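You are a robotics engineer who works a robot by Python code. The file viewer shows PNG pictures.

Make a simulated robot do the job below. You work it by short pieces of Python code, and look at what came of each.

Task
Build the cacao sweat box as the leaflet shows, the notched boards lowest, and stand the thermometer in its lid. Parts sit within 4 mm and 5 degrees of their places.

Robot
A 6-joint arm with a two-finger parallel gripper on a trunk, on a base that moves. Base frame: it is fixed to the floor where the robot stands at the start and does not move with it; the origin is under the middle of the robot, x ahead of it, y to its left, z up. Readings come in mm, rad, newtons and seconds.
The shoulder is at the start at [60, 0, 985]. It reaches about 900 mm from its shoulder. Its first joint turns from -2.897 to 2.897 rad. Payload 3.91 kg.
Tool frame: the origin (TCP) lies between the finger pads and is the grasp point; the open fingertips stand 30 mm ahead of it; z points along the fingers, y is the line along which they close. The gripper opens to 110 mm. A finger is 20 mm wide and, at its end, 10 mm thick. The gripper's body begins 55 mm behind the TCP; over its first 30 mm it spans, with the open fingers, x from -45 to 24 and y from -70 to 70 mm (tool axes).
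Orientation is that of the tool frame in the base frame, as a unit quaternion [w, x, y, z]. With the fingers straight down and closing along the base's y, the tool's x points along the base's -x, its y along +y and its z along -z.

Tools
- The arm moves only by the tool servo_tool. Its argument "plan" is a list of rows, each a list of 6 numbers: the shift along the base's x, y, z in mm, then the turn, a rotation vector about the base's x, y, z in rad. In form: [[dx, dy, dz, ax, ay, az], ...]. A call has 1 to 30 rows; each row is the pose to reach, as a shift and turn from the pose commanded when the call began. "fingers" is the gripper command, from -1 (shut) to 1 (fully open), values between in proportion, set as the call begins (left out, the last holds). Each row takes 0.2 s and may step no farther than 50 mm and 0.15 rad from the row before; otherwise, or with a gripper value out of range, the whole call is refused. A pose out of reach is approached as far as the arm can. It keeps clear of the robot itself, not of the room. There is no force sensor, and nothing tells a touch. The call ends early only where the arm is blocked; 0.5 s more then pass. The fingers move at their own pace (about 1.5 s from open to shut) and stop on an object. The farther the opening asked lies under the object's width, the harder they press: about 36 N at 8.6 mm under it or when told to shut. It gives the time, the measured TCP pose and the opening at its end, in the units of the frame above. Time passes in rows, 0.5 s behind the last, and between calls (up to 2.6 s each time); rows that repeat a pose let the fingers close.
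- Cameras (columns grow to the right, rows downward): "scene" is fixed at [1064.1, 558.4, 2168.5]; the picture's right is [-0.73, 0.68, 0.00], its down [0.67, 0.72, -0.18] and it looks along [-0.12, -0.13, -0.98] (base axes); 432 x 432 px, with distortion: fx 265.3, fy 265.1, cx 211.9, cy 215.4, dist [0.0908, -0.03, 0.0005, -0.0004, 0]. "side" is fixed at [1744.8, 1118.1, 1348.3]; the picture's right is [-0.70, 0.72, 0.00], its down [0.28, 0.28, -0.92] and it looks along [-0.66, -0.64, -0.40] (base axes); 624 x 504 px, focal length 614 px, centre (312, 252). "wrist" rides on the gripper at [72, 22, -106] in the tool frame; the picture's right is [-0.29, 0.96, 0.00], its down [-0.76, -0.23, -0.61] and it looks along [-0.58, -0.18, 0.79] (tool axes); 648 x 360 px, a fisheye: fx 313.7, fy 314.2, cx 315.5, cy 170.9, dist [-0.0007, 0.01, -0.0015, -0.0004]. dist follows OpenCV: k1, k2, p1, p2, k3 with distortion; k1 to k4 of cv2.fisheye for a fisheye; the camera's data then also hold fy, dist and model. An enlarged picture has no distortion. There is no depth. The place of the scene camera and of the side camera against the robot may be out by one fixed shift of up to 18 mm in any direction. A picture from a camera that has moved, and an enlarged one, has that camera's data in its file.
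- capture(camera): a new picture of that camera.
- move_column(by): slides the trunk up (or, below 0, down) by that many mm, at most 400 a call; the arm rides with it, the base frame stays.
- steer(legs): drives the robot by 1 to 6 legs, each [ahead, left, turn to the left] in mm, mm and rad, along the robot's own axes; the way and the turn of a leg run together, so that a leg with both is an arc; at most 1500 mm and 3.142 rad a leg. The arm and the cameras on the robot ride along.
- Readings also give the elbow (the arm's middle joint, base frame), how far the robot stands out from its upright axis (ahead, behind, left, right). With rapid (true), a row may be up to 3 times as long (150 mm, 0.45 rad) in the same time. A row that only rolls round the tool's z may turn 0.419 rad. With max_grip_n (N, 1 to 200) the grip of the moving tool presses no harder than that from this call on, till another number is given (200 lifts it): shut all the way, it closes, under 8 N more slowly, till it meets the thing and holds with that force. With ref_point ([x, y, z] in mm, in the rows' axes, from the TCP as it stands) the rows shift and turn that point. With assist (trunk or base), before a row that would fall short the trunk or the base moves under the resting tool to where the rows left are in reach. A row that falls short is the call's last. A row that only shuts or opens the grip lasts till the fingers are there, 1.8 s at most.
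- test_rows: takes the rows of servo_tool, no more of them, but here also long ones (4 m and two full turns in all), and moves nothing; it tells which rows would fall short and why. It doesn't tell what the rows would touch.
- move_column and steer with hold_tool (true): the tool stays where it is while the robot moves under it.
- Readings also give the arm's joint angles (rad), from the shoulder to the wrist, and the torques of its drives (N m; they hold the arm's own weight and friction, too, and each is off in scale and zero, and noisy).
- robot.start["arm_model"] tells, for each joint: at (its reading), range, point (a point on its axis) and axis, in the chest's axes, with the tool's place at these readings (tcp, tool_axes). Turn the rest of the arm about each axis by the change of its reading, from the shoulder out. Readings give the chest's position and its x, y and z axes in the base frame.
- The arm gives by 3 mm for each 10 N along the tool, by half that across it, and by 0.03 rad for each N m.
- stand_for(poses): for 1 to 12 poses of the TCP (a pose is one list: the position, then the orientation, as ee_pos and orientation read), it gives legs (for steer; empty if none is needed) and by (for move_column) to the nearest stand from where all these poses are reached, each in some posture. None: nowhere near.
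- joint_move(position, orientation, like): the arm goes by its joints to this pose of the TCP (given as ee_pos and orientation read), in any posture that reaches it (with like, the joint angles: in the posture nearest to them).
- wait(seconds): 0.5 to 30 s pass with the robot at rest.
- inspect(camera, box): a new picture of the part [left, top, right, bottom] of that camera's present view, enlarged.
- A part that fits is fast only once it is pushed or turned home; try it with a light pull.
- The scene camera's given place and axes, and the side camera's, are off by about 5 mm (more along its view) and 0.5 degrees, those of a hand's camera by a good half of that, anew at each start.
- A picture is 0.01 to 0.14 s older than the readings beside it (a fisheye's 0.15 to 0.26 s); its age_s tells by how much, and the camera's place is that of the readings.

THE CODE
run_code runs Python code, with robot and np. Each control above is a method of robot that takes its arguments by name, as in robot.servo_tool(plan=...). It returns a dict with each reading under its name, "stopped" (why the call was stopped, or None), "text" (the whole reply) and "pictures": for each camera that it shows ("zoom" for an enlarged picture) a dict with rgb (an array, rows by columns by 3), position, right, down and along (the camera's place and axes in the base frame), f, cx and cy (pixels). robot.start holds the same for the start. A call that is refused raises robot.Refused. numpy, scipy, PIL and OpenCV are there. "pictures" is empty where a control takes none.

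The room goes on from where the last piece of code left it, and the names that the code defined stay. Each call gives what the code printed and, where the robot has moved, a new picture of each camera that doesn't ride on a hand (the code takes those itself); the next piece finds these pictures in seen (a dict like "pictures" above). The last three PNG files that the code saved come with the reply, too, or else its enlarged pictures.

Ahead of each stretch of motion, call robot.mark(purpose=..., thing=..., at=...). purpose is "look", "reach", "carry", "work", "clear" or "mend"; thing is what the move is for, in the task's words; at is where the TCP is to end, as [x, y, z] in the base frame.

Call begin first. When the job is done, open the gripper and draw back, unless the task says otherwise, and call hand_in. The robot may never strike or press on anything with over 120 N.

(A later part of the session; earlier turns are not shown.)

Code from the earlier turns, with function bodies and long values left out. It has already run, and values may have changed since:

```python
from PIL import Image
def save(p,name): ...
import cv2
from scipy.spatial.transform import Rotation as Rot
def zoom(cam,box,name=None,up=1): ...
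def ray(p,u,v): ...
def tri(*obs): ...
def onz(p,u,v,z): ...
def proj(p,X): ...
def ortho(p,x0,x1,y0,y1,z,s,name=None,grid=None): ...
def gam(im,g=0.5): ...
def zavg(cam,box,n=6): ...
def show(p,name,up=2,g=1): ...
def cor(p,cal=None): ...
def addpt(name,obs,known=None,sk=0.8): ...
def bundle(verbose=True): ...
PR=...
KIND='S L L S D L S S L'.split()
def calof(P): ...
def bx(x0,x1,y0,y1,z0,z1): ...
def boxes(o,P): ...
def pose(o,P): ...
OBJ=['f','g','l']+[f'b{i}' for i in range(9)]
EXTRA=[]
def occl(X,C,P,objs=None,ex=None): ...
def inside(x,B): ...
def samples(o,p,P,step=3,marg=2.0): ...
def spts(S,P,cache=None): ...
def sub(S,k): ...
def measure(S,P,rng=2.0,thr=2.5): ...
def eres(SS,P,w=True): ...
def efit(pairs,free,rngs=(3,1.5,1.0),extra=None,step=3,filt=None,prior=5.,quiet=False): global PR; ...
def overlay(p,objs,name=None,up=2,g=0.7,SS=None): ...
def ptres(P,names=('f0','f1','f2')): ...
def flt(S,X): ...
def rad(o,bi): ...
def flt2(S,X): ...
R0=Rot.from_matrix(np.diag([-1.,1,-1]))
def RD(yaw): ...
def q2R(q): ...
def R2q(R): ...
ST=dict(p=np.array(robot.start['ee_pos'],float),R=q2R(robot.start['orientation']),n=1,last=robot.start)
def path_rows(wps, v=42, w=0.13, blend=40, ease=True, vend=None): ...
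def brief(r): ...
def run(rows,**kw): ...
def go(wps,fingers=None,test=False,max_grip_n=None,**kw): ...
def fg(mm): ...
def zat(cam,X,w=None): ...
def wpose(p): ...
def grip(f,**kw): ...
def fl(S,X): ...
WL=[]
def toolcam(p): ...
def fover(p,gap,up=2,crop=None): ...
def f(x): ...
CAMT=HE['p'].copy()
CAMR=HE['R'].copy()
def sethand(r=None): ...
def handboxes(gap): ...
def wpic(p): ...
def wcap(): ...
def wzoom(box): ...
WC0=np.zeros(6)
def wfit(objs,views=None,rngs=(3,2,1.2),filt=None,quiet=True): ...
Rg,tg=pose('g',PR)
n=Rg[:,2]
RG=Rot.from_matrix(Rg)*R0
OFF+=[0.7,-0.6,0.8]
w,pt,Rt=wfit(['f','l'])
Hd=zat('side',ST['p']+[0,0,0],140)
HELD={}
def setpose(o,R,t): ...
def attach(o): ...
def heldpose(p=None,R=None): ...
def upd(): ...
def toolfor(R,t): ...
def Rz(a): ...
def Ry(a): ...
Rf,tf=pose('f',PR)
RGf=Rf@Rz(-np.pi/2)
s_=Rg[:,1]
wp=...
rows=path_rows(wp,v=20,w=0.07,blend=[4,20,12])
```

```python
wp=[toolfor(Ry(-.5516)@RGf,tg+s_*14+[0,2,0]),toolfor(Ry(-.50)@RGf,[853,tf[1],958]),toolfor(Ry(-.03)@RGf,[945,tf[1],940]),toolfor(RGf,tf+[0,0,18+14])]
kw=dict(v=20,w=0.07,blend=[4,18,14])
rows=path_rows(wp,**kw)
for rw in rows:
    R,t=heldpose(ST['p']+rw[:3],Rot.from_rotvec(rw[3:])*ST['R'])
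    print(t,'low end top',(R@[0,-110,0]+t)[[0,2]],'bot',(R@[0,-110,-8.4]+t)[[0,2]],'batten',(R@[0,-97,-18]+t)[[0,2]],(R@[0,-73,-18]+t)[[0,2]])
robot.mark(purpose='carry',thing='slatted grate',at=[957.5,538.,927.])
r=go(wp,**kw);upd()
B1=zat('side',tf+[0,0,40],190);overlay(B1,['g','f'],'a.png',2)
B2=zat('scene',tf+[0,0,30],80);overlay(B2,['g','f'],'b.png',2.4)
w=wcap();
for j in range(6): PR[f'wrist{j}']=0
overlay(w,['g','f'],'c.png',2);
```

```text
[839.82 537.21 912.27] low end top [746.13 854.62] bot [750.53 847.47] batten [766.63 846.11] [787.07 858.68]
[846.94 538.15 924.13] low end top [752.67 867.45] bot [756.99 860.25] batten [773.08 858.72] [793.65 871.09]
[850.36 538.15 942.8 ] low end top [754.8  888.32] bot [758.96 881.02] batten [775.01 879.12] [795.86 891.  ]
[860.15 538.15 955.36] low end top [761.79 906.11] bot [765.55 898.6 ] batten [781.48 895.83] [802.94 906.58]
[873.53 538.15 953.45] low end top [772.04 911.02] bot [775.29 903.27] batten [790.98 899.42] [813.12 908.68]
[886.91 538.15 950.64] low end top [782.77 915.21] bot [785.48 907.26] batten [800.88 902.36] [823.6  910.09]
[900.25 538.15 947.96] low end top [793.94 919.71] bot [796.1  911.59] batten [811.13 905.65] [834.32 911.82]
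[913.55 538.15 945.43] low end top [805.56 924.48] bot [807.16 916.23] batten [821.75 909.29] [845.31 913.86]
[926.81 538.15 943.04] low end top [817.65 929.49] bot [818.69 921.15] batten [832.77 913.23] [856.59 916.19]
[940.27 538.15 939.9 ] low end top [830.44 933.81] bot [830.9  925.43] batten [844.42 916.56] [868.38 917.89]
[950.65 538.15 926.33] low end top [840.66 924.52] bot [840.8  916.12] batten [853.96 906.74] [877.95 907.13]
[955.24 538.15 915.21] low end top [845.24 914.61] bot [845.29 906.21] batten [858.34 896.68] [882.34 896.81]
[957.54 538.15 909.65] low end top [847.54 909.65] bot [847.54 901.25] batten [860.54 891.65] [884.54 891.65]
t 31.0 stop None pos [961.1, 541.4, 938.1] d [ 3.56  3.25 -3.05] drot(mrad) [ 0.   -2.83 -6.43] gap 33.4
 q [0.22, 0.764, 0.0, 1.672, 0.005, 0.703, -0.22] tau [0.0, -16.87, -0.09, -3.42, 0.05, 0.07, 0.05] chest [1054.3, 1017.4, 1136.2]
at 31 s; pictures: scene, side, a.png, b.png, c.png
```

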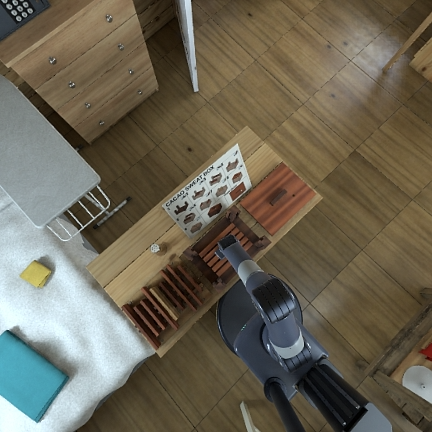

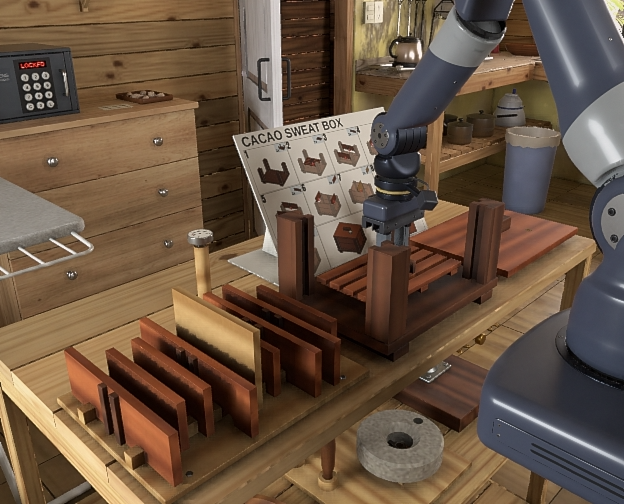

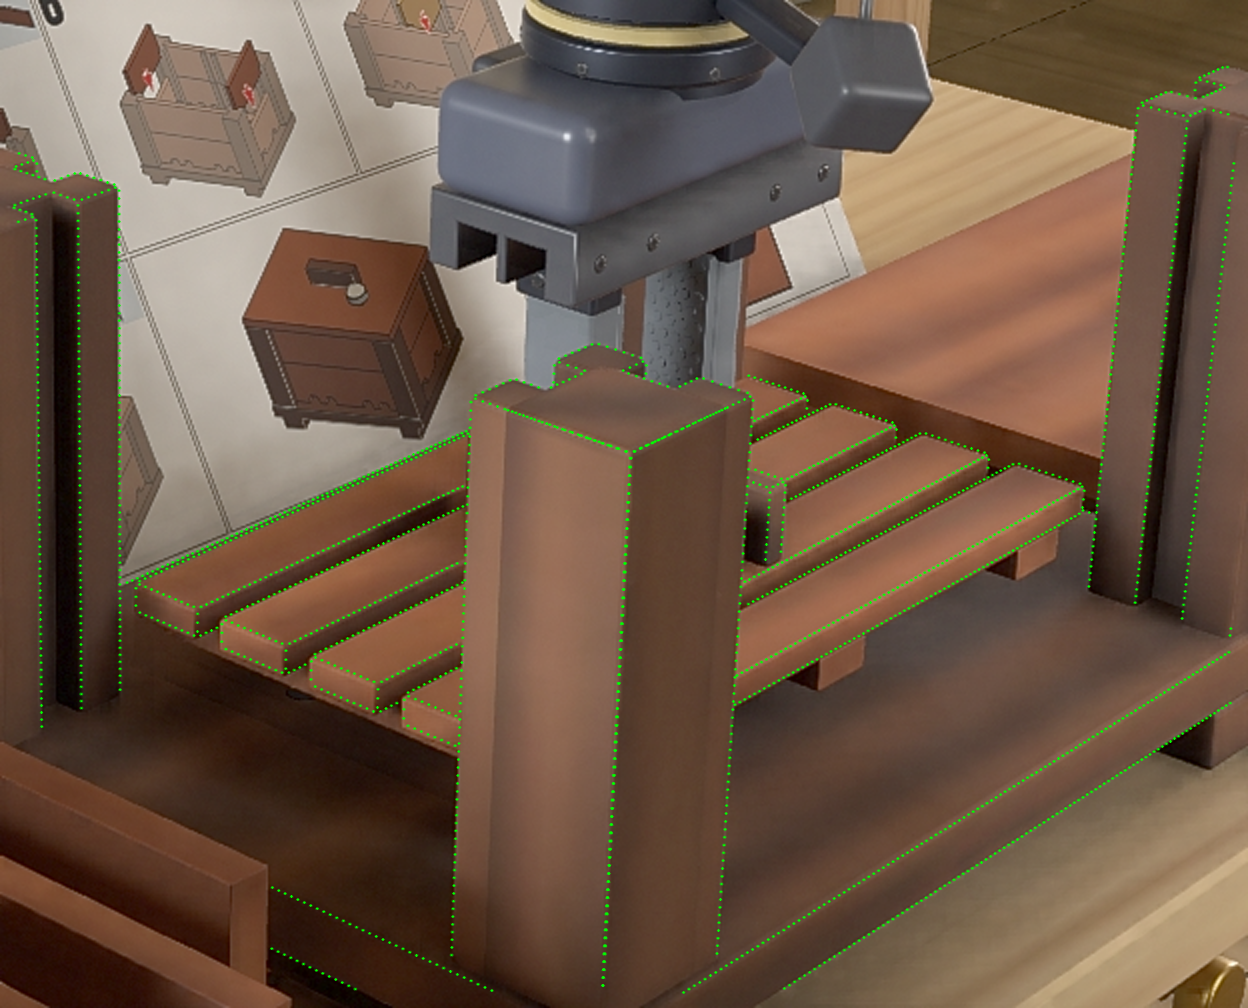

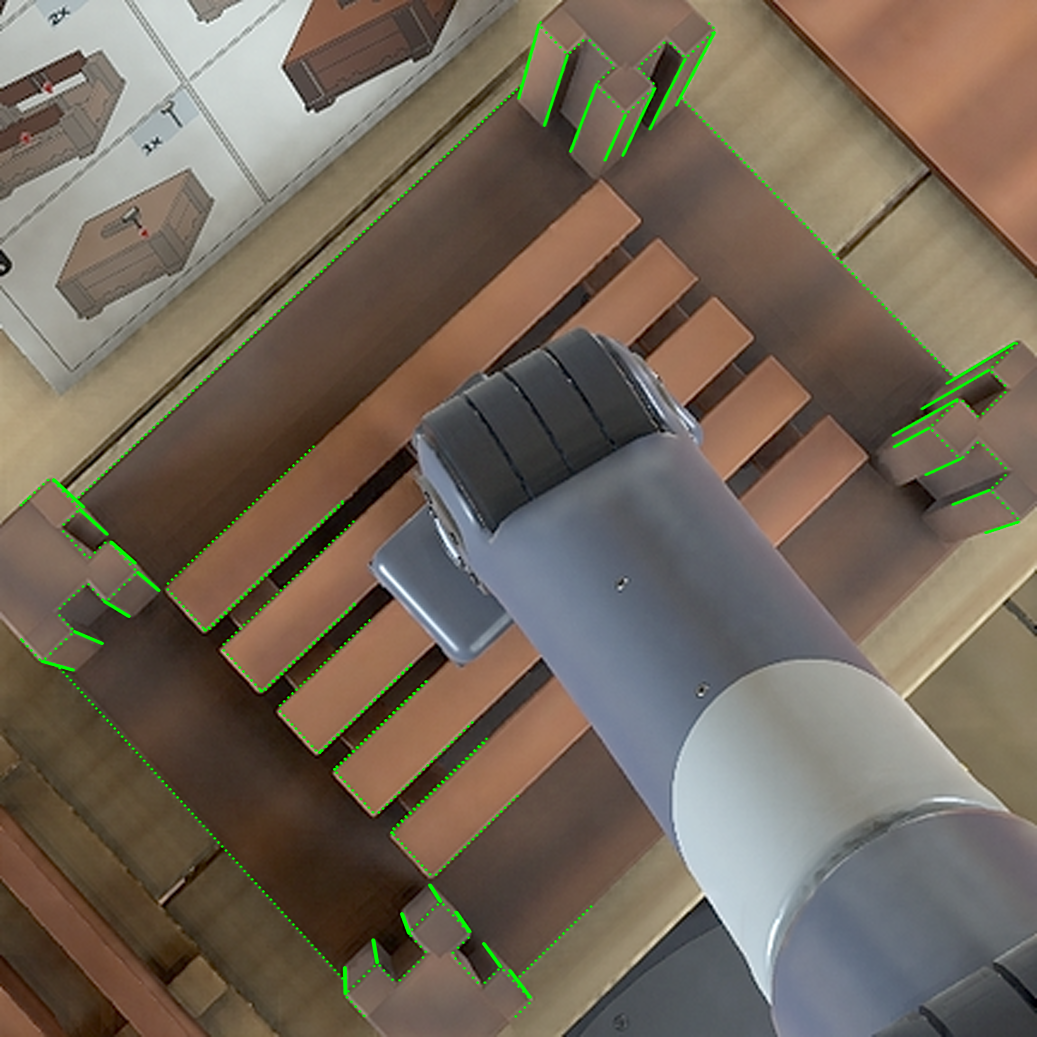

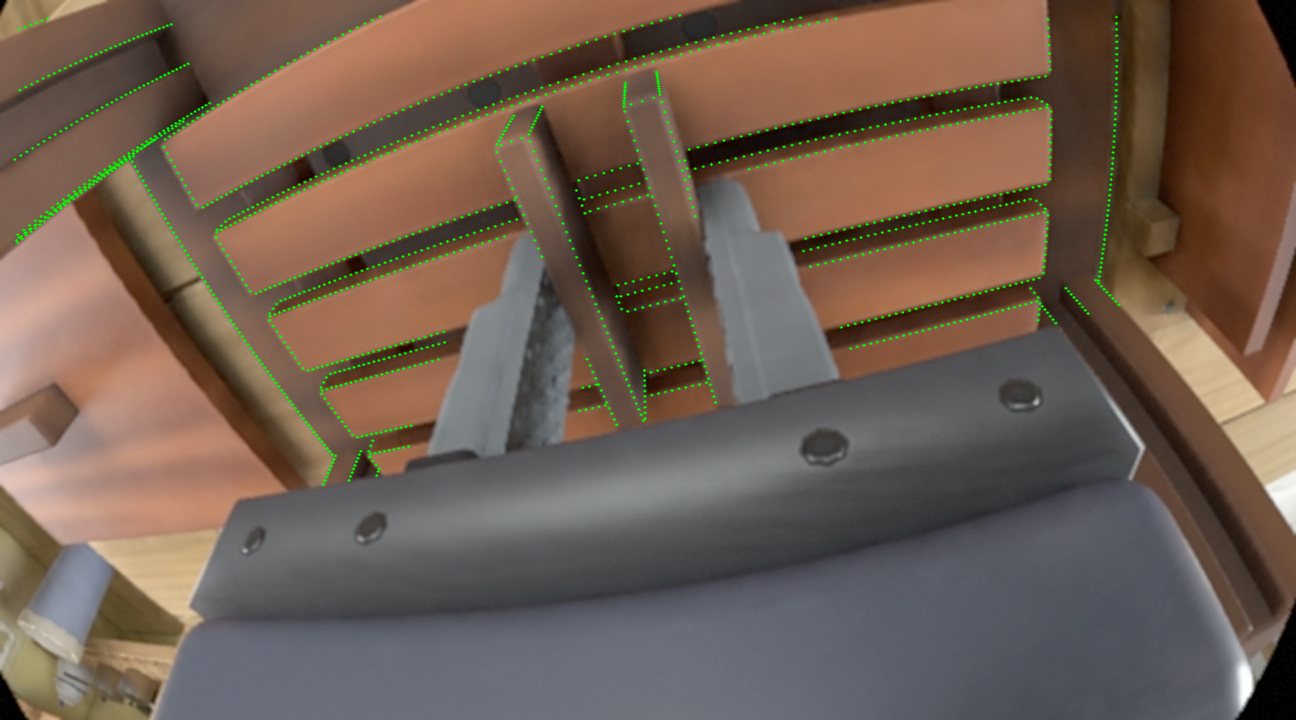

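```python
def handboxes(gap):
    g=gap/2
    return np.array([bx(-24,24,-64,64,-55,-112),bx(-47,-20,-20,20,-55,-100),bx(-34,34,-34,34,-105,-245),bx(58,98,8,42,-102,-143)]+[bx(-13,13,s*(g-.5),s*(g+16),0,-56) for s in(-1,1)]+[bx(-11.5,11.5,s*(g-.5),s*(g+11.5),-1,31.5) for s in(-1,1)])
def sethand(r=None):
    r=r or ST['last'];p=ST['p'].copy();R=ST['R'].as_matrix()
    L=[(R,p,handboxes(r['finger_gap']))]
    wr=p-205*R[:,2];el=np.array(r['elbow'],float)+OFF;sh=np.array(r['chest position'])+60*np.array(r['chest axes'][0])+OFF
    for a,b,w in[(wr,el,43),(el,sh,55)]:
        d=b-a;n=np.linalg.norm(d);d/=n;y=np.cross([0,0,1],d);y/=np.linalg.norm(y)
        L.append((np.stack([d,y,np.cross(d,y)],1),a,np.array([bx(-30,n+40,-w,w,-w*.6,w*.6),bx(-30,n+40,-w*.6,w*.6,-w,w)])))
    EXTRA[1:]=L
sethand()
def P6(o): return [o+k for k in('x','y','z','yaw','rx','ry')]
SS=efit([(o,p) for p in(B1,B2) for o in 'gf'],P6('g')+['fx','fy','fyaw'],(2,1))
print(heldpose()[1])
overlay(B2,['g','f'],'b.png',2.4);
```

```text
n 3411 mad 0.15
gx=958.39(0.12) gy=538.61(0.05) gz=909.43(0.06) gyaw=-1571.90(0.59) grx=-1.59(1.20) gry=-0.24(0.68) fx=957.48(0.04) fy=538.02(0.03) fyaw=1.37(0.17)
[957.54 538.15 909.65]
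at 31 s; pictures: b.png
```

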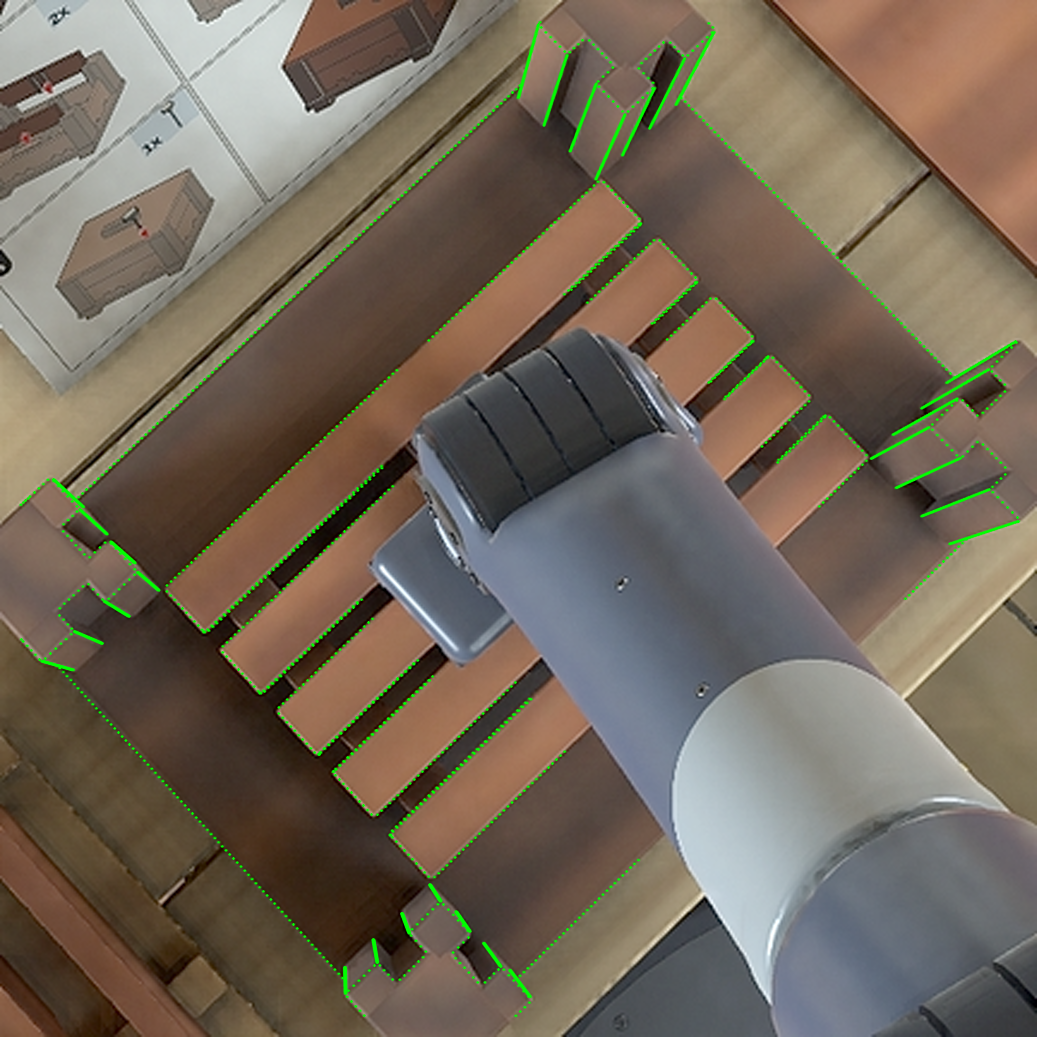

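```python
attach('g');Rf,tf=pose('f',PR);RGf=Rf@Rz(-np.pi/2)
r=go([toolfor(RGf,tf+[0,0,17.6])],v=8);upd()
robot.mark(purpose='clear',thing='slatted grate',at=[float(x) for x in ST['p']+[0,0,60]])
r=grip(fg(50))
PR['gz']=tf[2]+18.1
def pickpose(i,depth=27):
    R,t=pose(f'b{i}',PR);k=KIND[i];H=PR['DH'] if k=='D' else PR['BH']
    return t+R@[34 if k=='L' else 0,0,H-depth+30],Rot.from_matrix(R@Rz(-np.pi))*R0
pk,Rk=pickpose(1);print(pk,Rk.as_matrix())
robot.mark(purpose='reach',thing='notched long board',at=[float(x) for x in pk])
r=go([(ST['p']+[0,0,68],ST['R']),(pk+[0,0,72],Rk),(pk+[0,0,38],Rk)],blend=[32,35])
```

```text
t 32.1 stop None pos [961.0, 540.0, 924.9] d [ 4.35  2.5  -2.08] drot(mrad) [-1.59 -3.06 -8.9 ] gap 33.4
 q [0.22, 0.799, 0.0, 1.665, 0.002, 0.677, -0.216] tau [0.17, -16.42, -0.09, -3.21, -0.2, 0.32, 0.15] chest [1054.2, 1017.5, 1136.2]
t 32.7 stop None pos [960.3, 540.1, 924.2] d [ 3.65  2.6  -2.78] drot(mrad) [-0.18 -1.65 -0.42] gap 50.6
 q [0.222, 0.801, 0.0, 1.663, 0.002, 0.679, -0.225] tau [-0.68, -15.54, -0.19, -3.31, -0.07, 0.17, 0.14] chest [1054.2, 1017.5, 1136.2]
[1209.86  557.48  924.68] [[-0.  1.  0.]
 [ 1.  0.  0.]
 [ 0.  0. -1.]]
t 35.7 stop None pos [1211.6, 560.9, 958.9] d [ 1.74  3.42 -3.78] drot(mrad) [ 1.42 -1.41  1.44] gap 50.4
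 q [-0.379, 0.717, 0.0, 1.662, 0.002, 0.763, 0.374] tau [0.21, -15.66, -0.01, -3.32, 0.02, 0.0, 0.06] chest [1054.4, 1017.2, 1134.8]
at 36 s; pictures: scene, side
```

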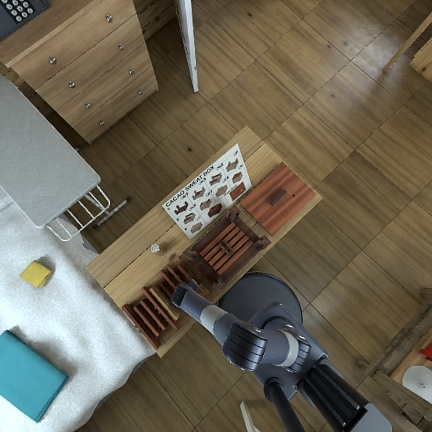

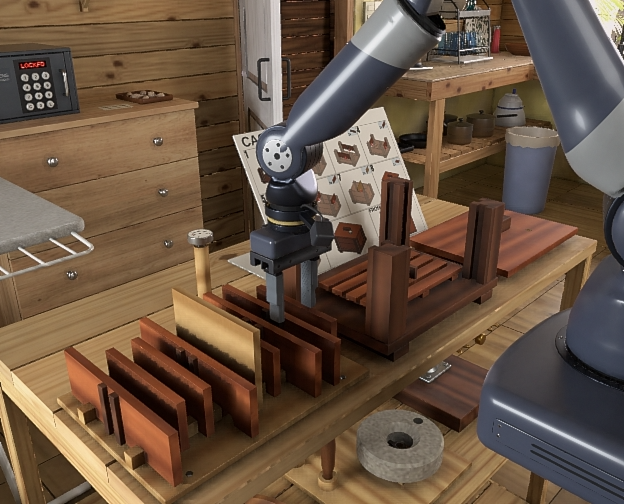

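```python
sethand()
B1=zat('side',tf+[0,0,40],190);B2=zat('scene',tf+[0,0,30],80);B3=zat('side',tf+[60,-30,20],104);B4=zat('side',tf+[-60,40,20],104)
SS=efit([(o,p) for p in(B1,B2,B3,B4) for o in 'gf'],P6('g')+['fx','fy','fyaw','HG','HT'],(1.5,1))
def ftop(S,X):
    return (X[:,2]>PR[S['o']+'z']+25) if S['o'][0]=='b' else np.ones(len(X),bool)
w,pt,Rt=wfit(OBJ,filt=ftop);overlay(w,OBJ,'a.png',2)
Hd=zat('side',ST['p']+[0,0,0],104);im=overlay(Hd,OBJ,None,2)
def drawf(im,p,gap,up=2,pt=None,R=None):
    q=cor(p);pt=ST['p'] if pt is None else pt;R=ST['R'].as_matrix() if R is None else R
    for s in(-1,1):
        y=s*gap/2
        for a,b in[((10,y,30),(10,y,-30)),((10,y,30),(-10,y,30)),((10,y,30),(10,y+s*10,30)),((-10,y,30),(-10,y,-30))]:
            for u,v in proj(q,np.linspace(a,b,20)@R.T+pt)*up: cv2.circle(im,(int((u-.5)*8),int((v-.5)*8)),8,(255,255,0),-1,cv2.LINE_AA,3)
    return im
Image.fromarray(drawf(im,Hd,50.4,2,pt,Rt)).save('b.png')
```

```text
n 5327 mad 0.14
gx=957.04(0.21) gy=537.27(0.03) gz=895.68(0.04) gyaw=-1564.87(0.51) grx=0.41(0.72) gry=0.25(0.67) fx=957.44(0.03) fy=538.02(0.02) fyaw=1.31(0.13) HG=18.35(0.49) HT=6.01(0.44)
wrist fit mad 0.30 tcp-cmd [-0.71 -0.48 -0.39] rot [-3.59 -2.49  4.47]
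at 36 s; pictures: a.png, b.png
```

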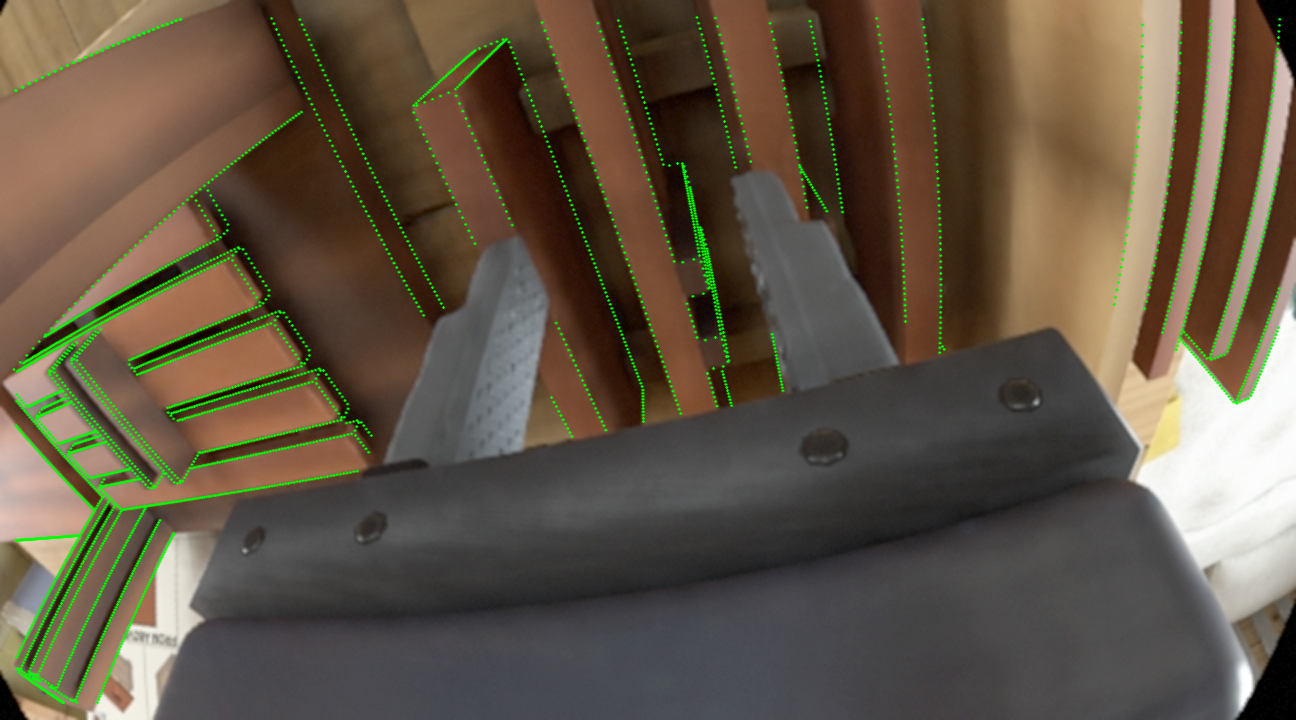

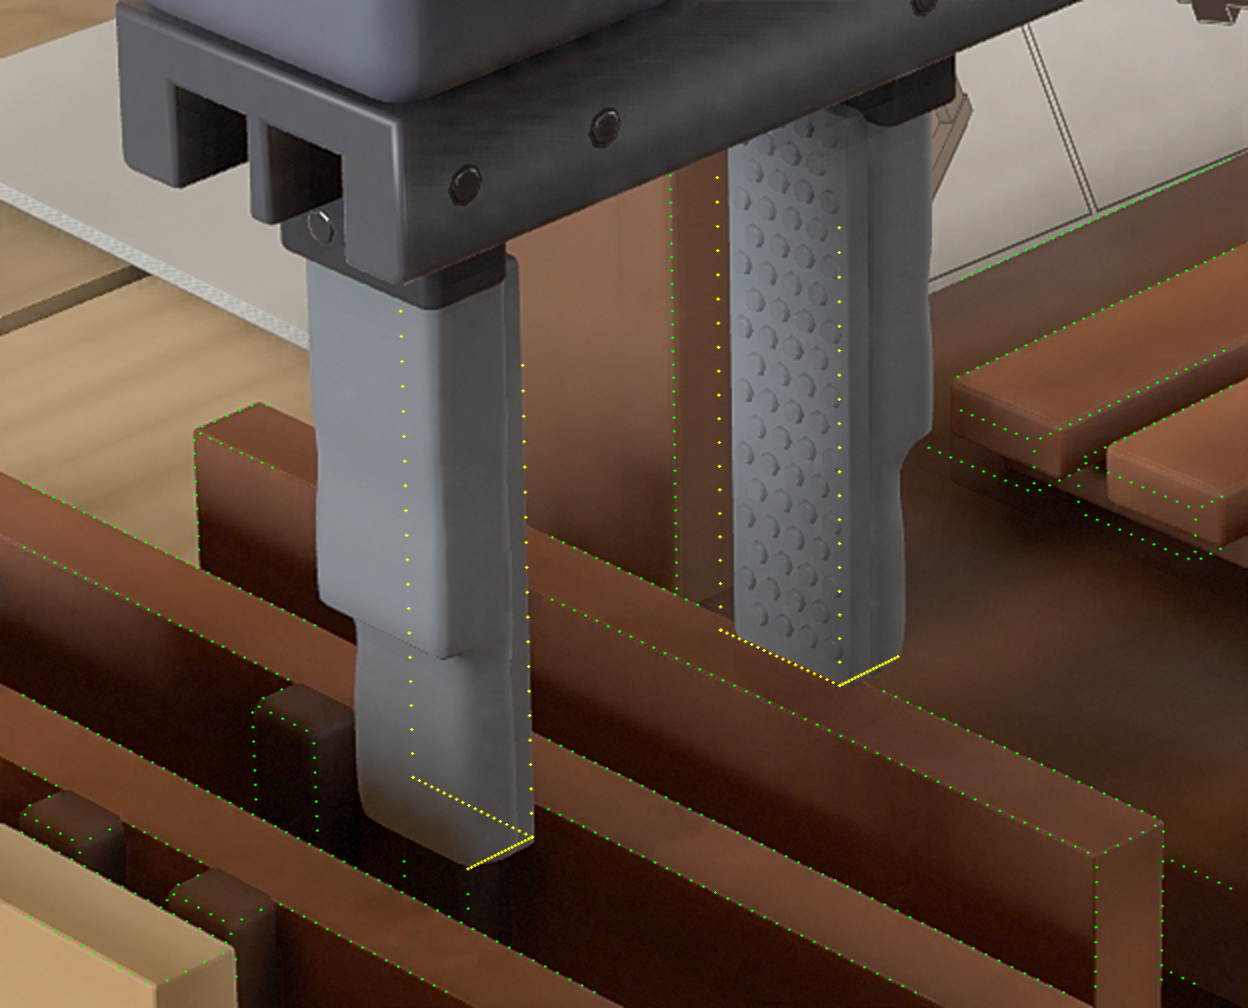

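```python
PR.update(HG=18.1,HT=7.4,gx=953)
SS=efit([(o,p) for p in(B1,B2,B3,B4) for o in 'g'],P6('g'),(3,1.5,1))
overlay(B2,['g','f'],'a.png',2.4);overlay(B1,['g','f'],'b.png',2);
```

```text
n 2167 mad 0.16
gx=951.15(0.08) gy=537.24(0.03) gz=895.68(0.04) gyaw=-1565.24(0.46) grx=0.05(0.68) gry=1.12(0.52)
at 36 s; pictures: a.png, b.png
```

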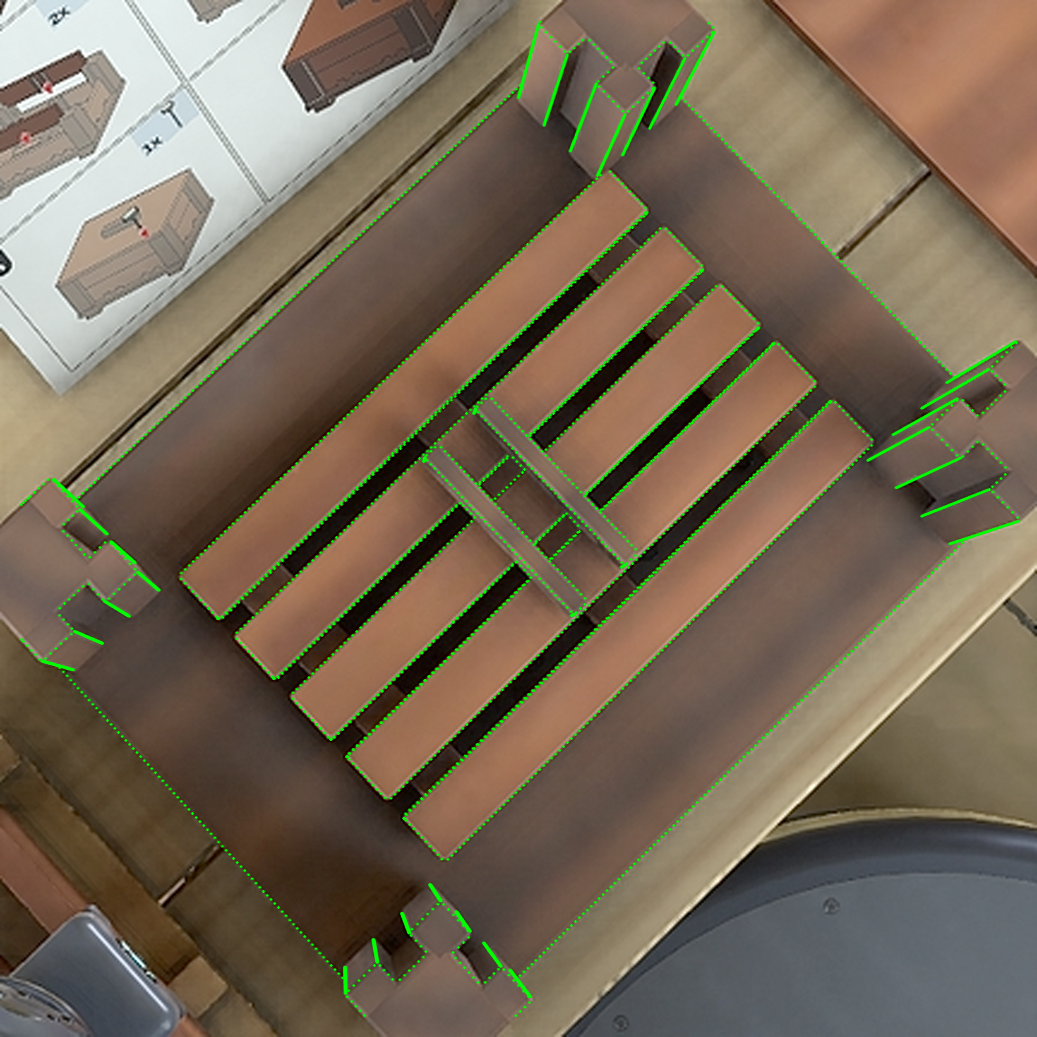

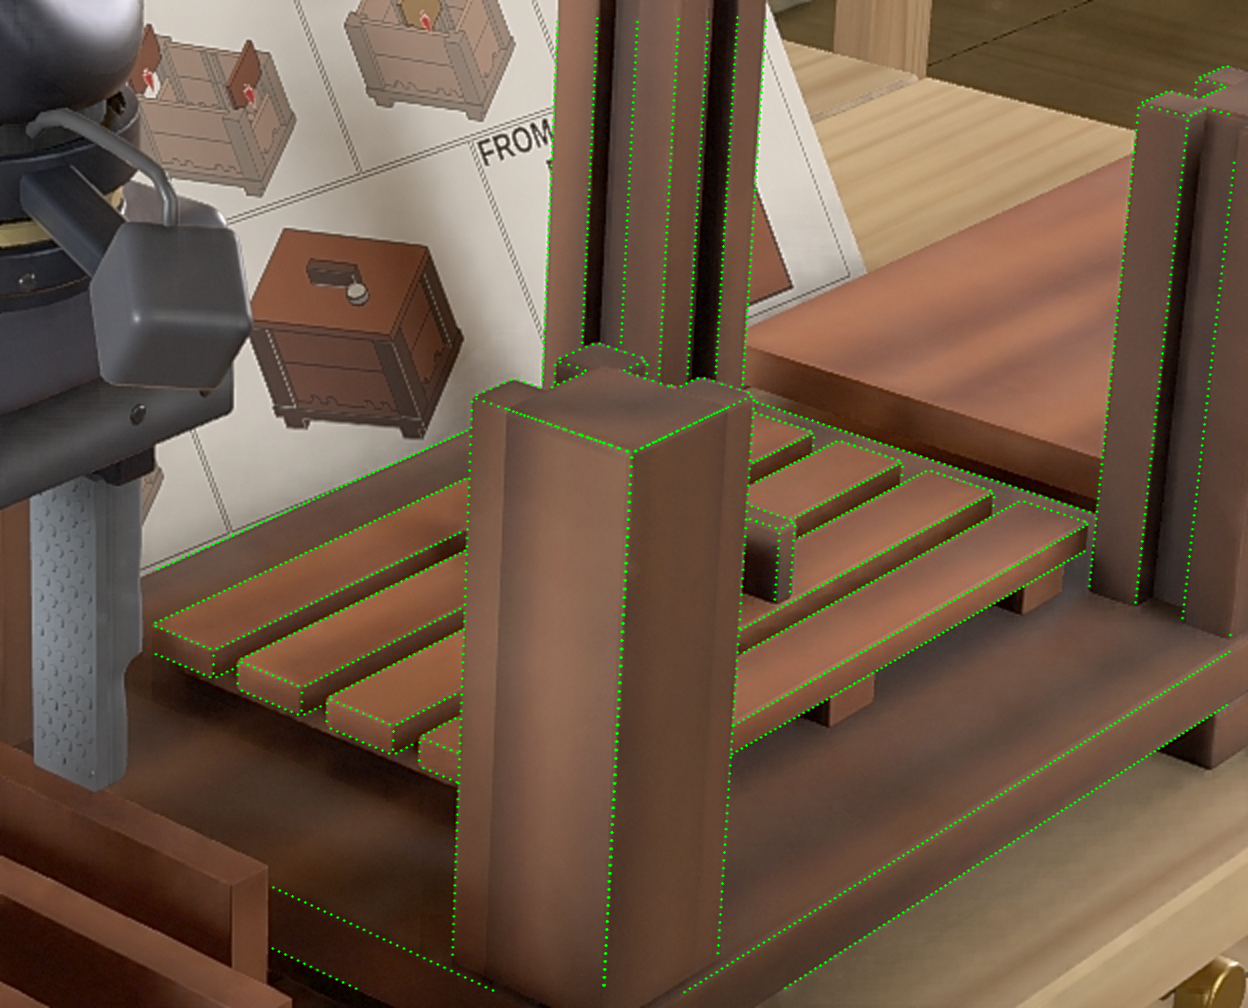

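```python
ST['p']=ST['p']+[-0.3,-0.2,-0.2];ST['R']=Rot.from_rotvec([-.002,-.001,.002])*ST['R']
Rf,tf=pose('f',PR);RGf=Rf@Rz(-np.pi/2);Rt_=Rot.from_matrix(RGf)*R0
tgt=tf+[-0.5,-0.4,18+30+8]
robot.mark(purpose='mend',thing='slatted grate',at=[float(x) for x in tgt])
r=go([(ST['p']+[-20,0,25],Rk),(tgt+[0,0,62],Rt_),(tgt,Rt_)],fingers=fg(62),blend=[15,26])
r=grip(fg(28))
sethand();attach('g')
PR['gx']=957.3
B1=zat('side',tf+[0,0,40],190);B2=zat('scene',tf+[0,0,30],80)
SS=efit([(o,p) for p in(B1,B2) for o in 'g'],P6('g'),(3,1.5,1))
overlay(B2,['g','f'],'a.png',2.4);
```

```text
t 38.5 stop None pos [959.1, 540.4, 931.3] d [ 2.16  2.78 -2.35] drot(mrad) [ 1.41 -1.41 -8.38] gap 62.3
 q [0.22, 0.784, 0.0, 1.662, 0.0, 0.696, -0.215] tau [0.2, -16.29, -0.15, -3.1, -0.02, 0.11, 0.1] chest [1054.5, 1016.6, 1135.4]
t 40.0 stop None pos [959.4, 540.6, 930.8] d [ 2.46  2.98 -2.85] drot(mrad) [ 2.83  0.   -8.38] gap 33.7
 q [0.22, 0.785, 0.0, 1.662, -0.002, 0.698, -0.215] tau [0.04, -16.54, -0.17, -3.42, -0.03, -0.04, 0.09] chest [1054.6, 1016.5, 1135.3]
n 1019 mad 0.14
gx=957.64(0.12) gy=537.38(0.05) gz=895.73(0.05) gyaw=-1575.32(0.58) grx=0.06(0.94) gry=1.36(0.68)
at 40 s; pictures: scene, side, a.png
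```

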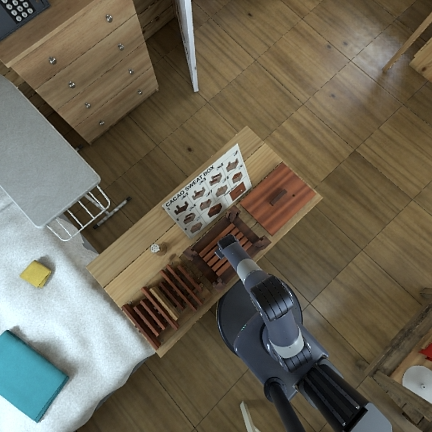

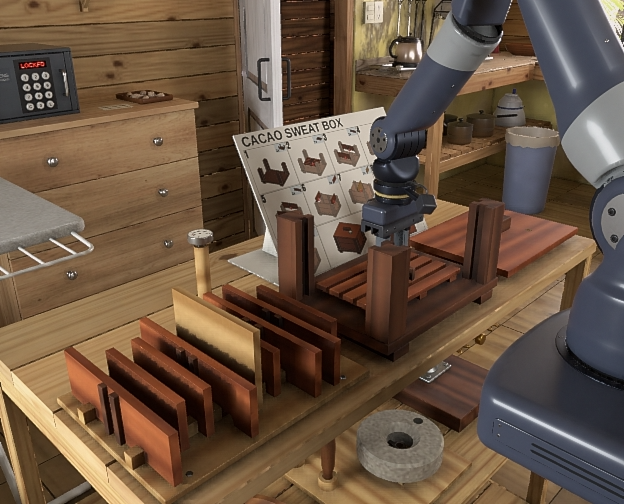

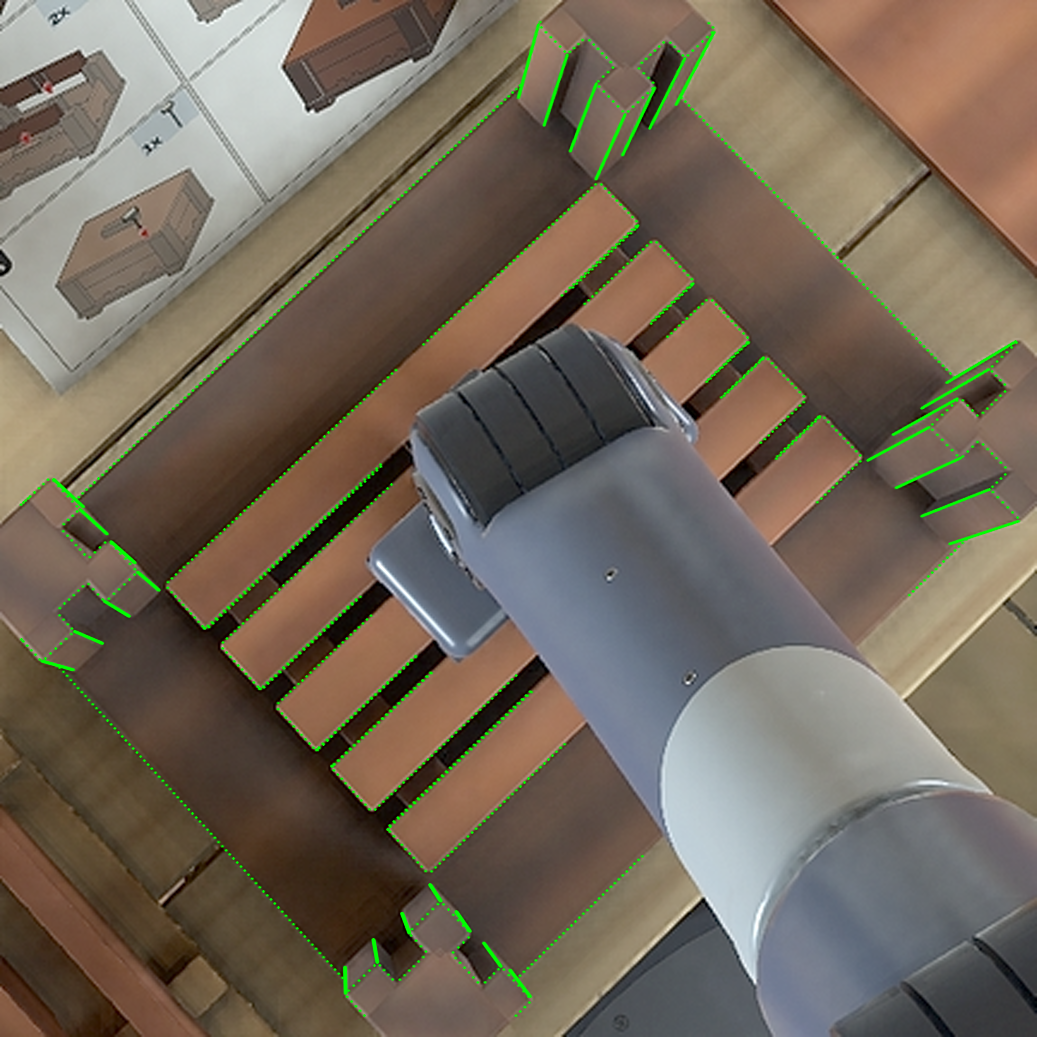

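```python
robot.mark(purpose='clear',thing='slatted grate',at=[float(x) for x in ST['p']+[0,0,60]])
r=grip(fg(46))
sethand()
B1=zat('side',tf+[0,0,40],190);B2=zat('scene',tf+[0,0,30],80)
SS=efit([(o,p) for p in(B1,B2) for o in 'g'],P6('g'),(3,1.5,1))
overlay(B2,['g','f'],'a.png',2.4);
```

```text
t 40.6 stop None pos [961.6, 540.0, 931.6] d [ 4.66  2.38 -2.05] drot(mrad) [ 5.66  0.   -6.97] gap 45.6
 q [0.216, 0.784, 0.0, 1.662, -0.002, 0.7, -0.211] tau [0.15, -16.08, -0.06, -3.22, -0.04, 0.07, 0.1] chest [1054.6, 1016.6, 1135.4]
n 1020 mad 0.15
gx=957.65(0.12) gy=537.36(0.05) gz=895.71(0.05) gyaw=-1575.30(0.58) grx=0.08(0.94) gry=1.23(0.69)
at 41 s; pictures: scene, side, a.png
```

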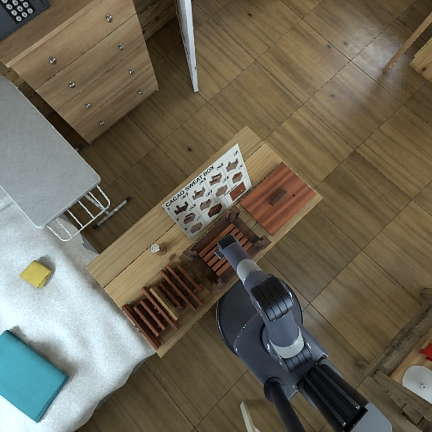

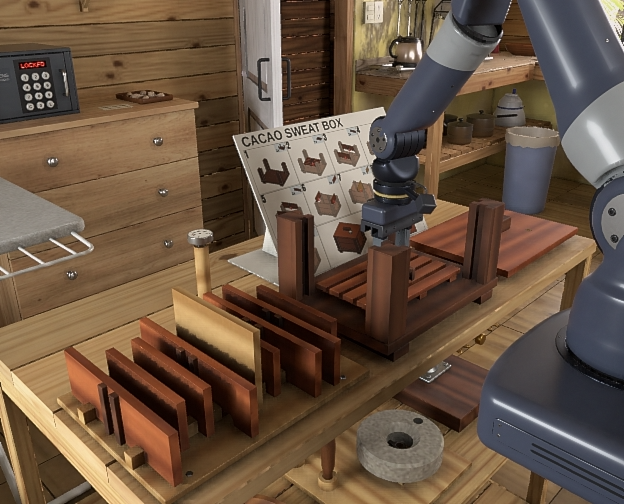

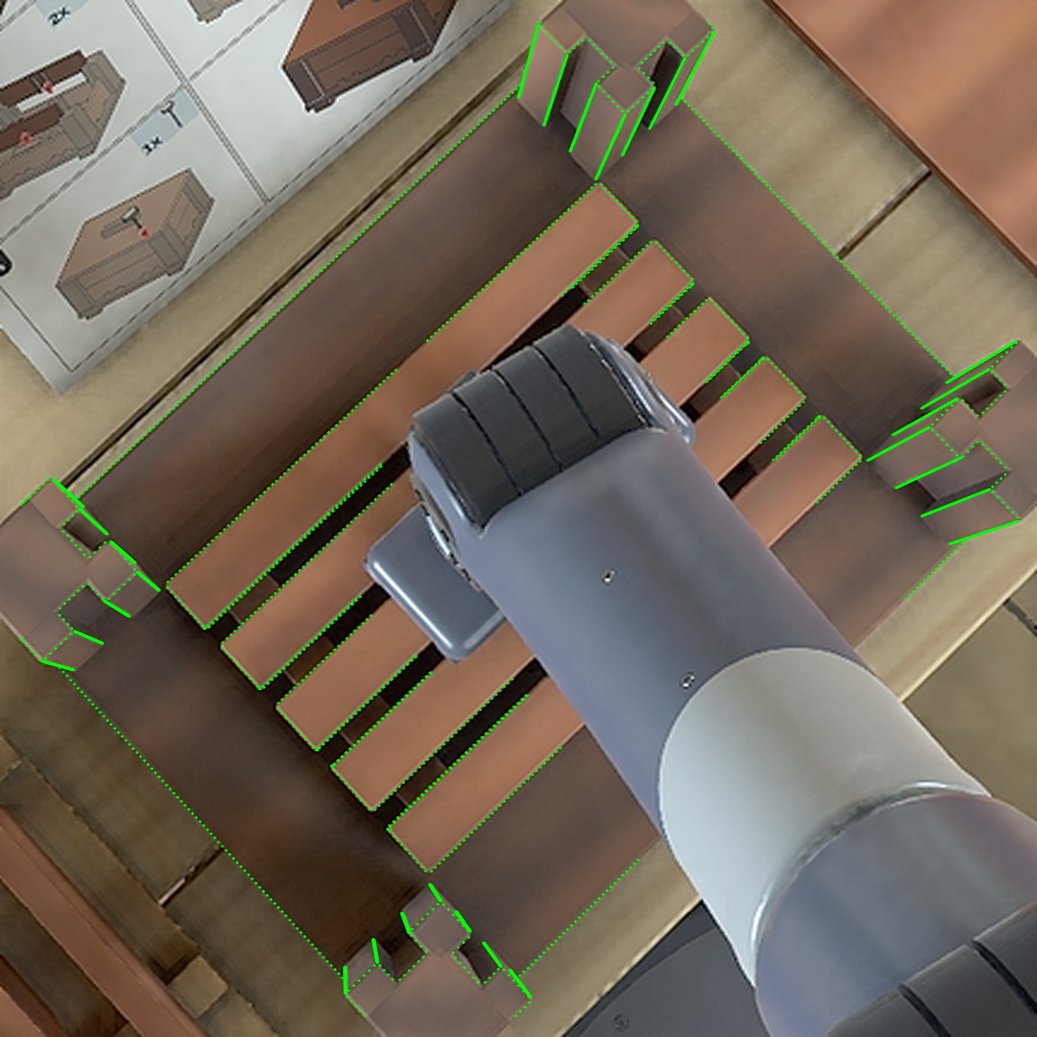

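```python
r=go([(ST['p']+[0,0,36],ST['R'])],ease=False,v=25)
pk,Rk=pickpose(1)
robot.mark(purpose='reach',thing='notched long board',at=[float(x) for x in pk])
r=go([(ST['p']+[40,4,22],Rk),(pk+[0,0,68],Rk),(pk+[0,0,34],Rk)],fingers=fg(26),blend=[20,30])
w,pt,Rt=wfit(OBJ,filt=ftop);overlay(w,OBJ,'a.png',2)
Hd=zat('side',ST['p']+[0,0,0],104);im=overlay(Hd,OBJ,None,2)
Image.fromarray(drawf(im,Hd,r['finger_gap'],2,pt,Rt)).save('b.png')
```

```text
t 41.4 stop None pos [960.9, 540.5, 965.4] d [ 3.96  2.88 -4.25] drot(mrad) [ 4.24  1.42 -6.97] gap 45.6
 q [0.218, 0.702, 0.0, 1.658, -0.002, 0.784, -0.213] tau [0.07, -14.58, -0.08, -3.83, -0.03, 0.18, 0.09] chest [1054.6, 1016.8, 1135.3]
t 44.2 stop None pos [1212.2, 560.3, 954.6] d [ 2.34  2.82 -4.08] drot(mrad) [ 5.66  2.83 -7.05] gap 25.4
 q [-0.379, 0.73, 0.0, 1.656, 0.002, 0.759, 0.384] tau [0.5, -15.76, 0.01, -3.24, 0.01, 0.02, 0.06] chest [1054.5, 1017.8, 1134.3]
wrist fit mad 0.29 tcp-cmd [ 0.13 -0.92 -0.73] rot [-0.09 -0.8  -4.51]
at 44 s; pictures: scene, side, a.png, b.png
```

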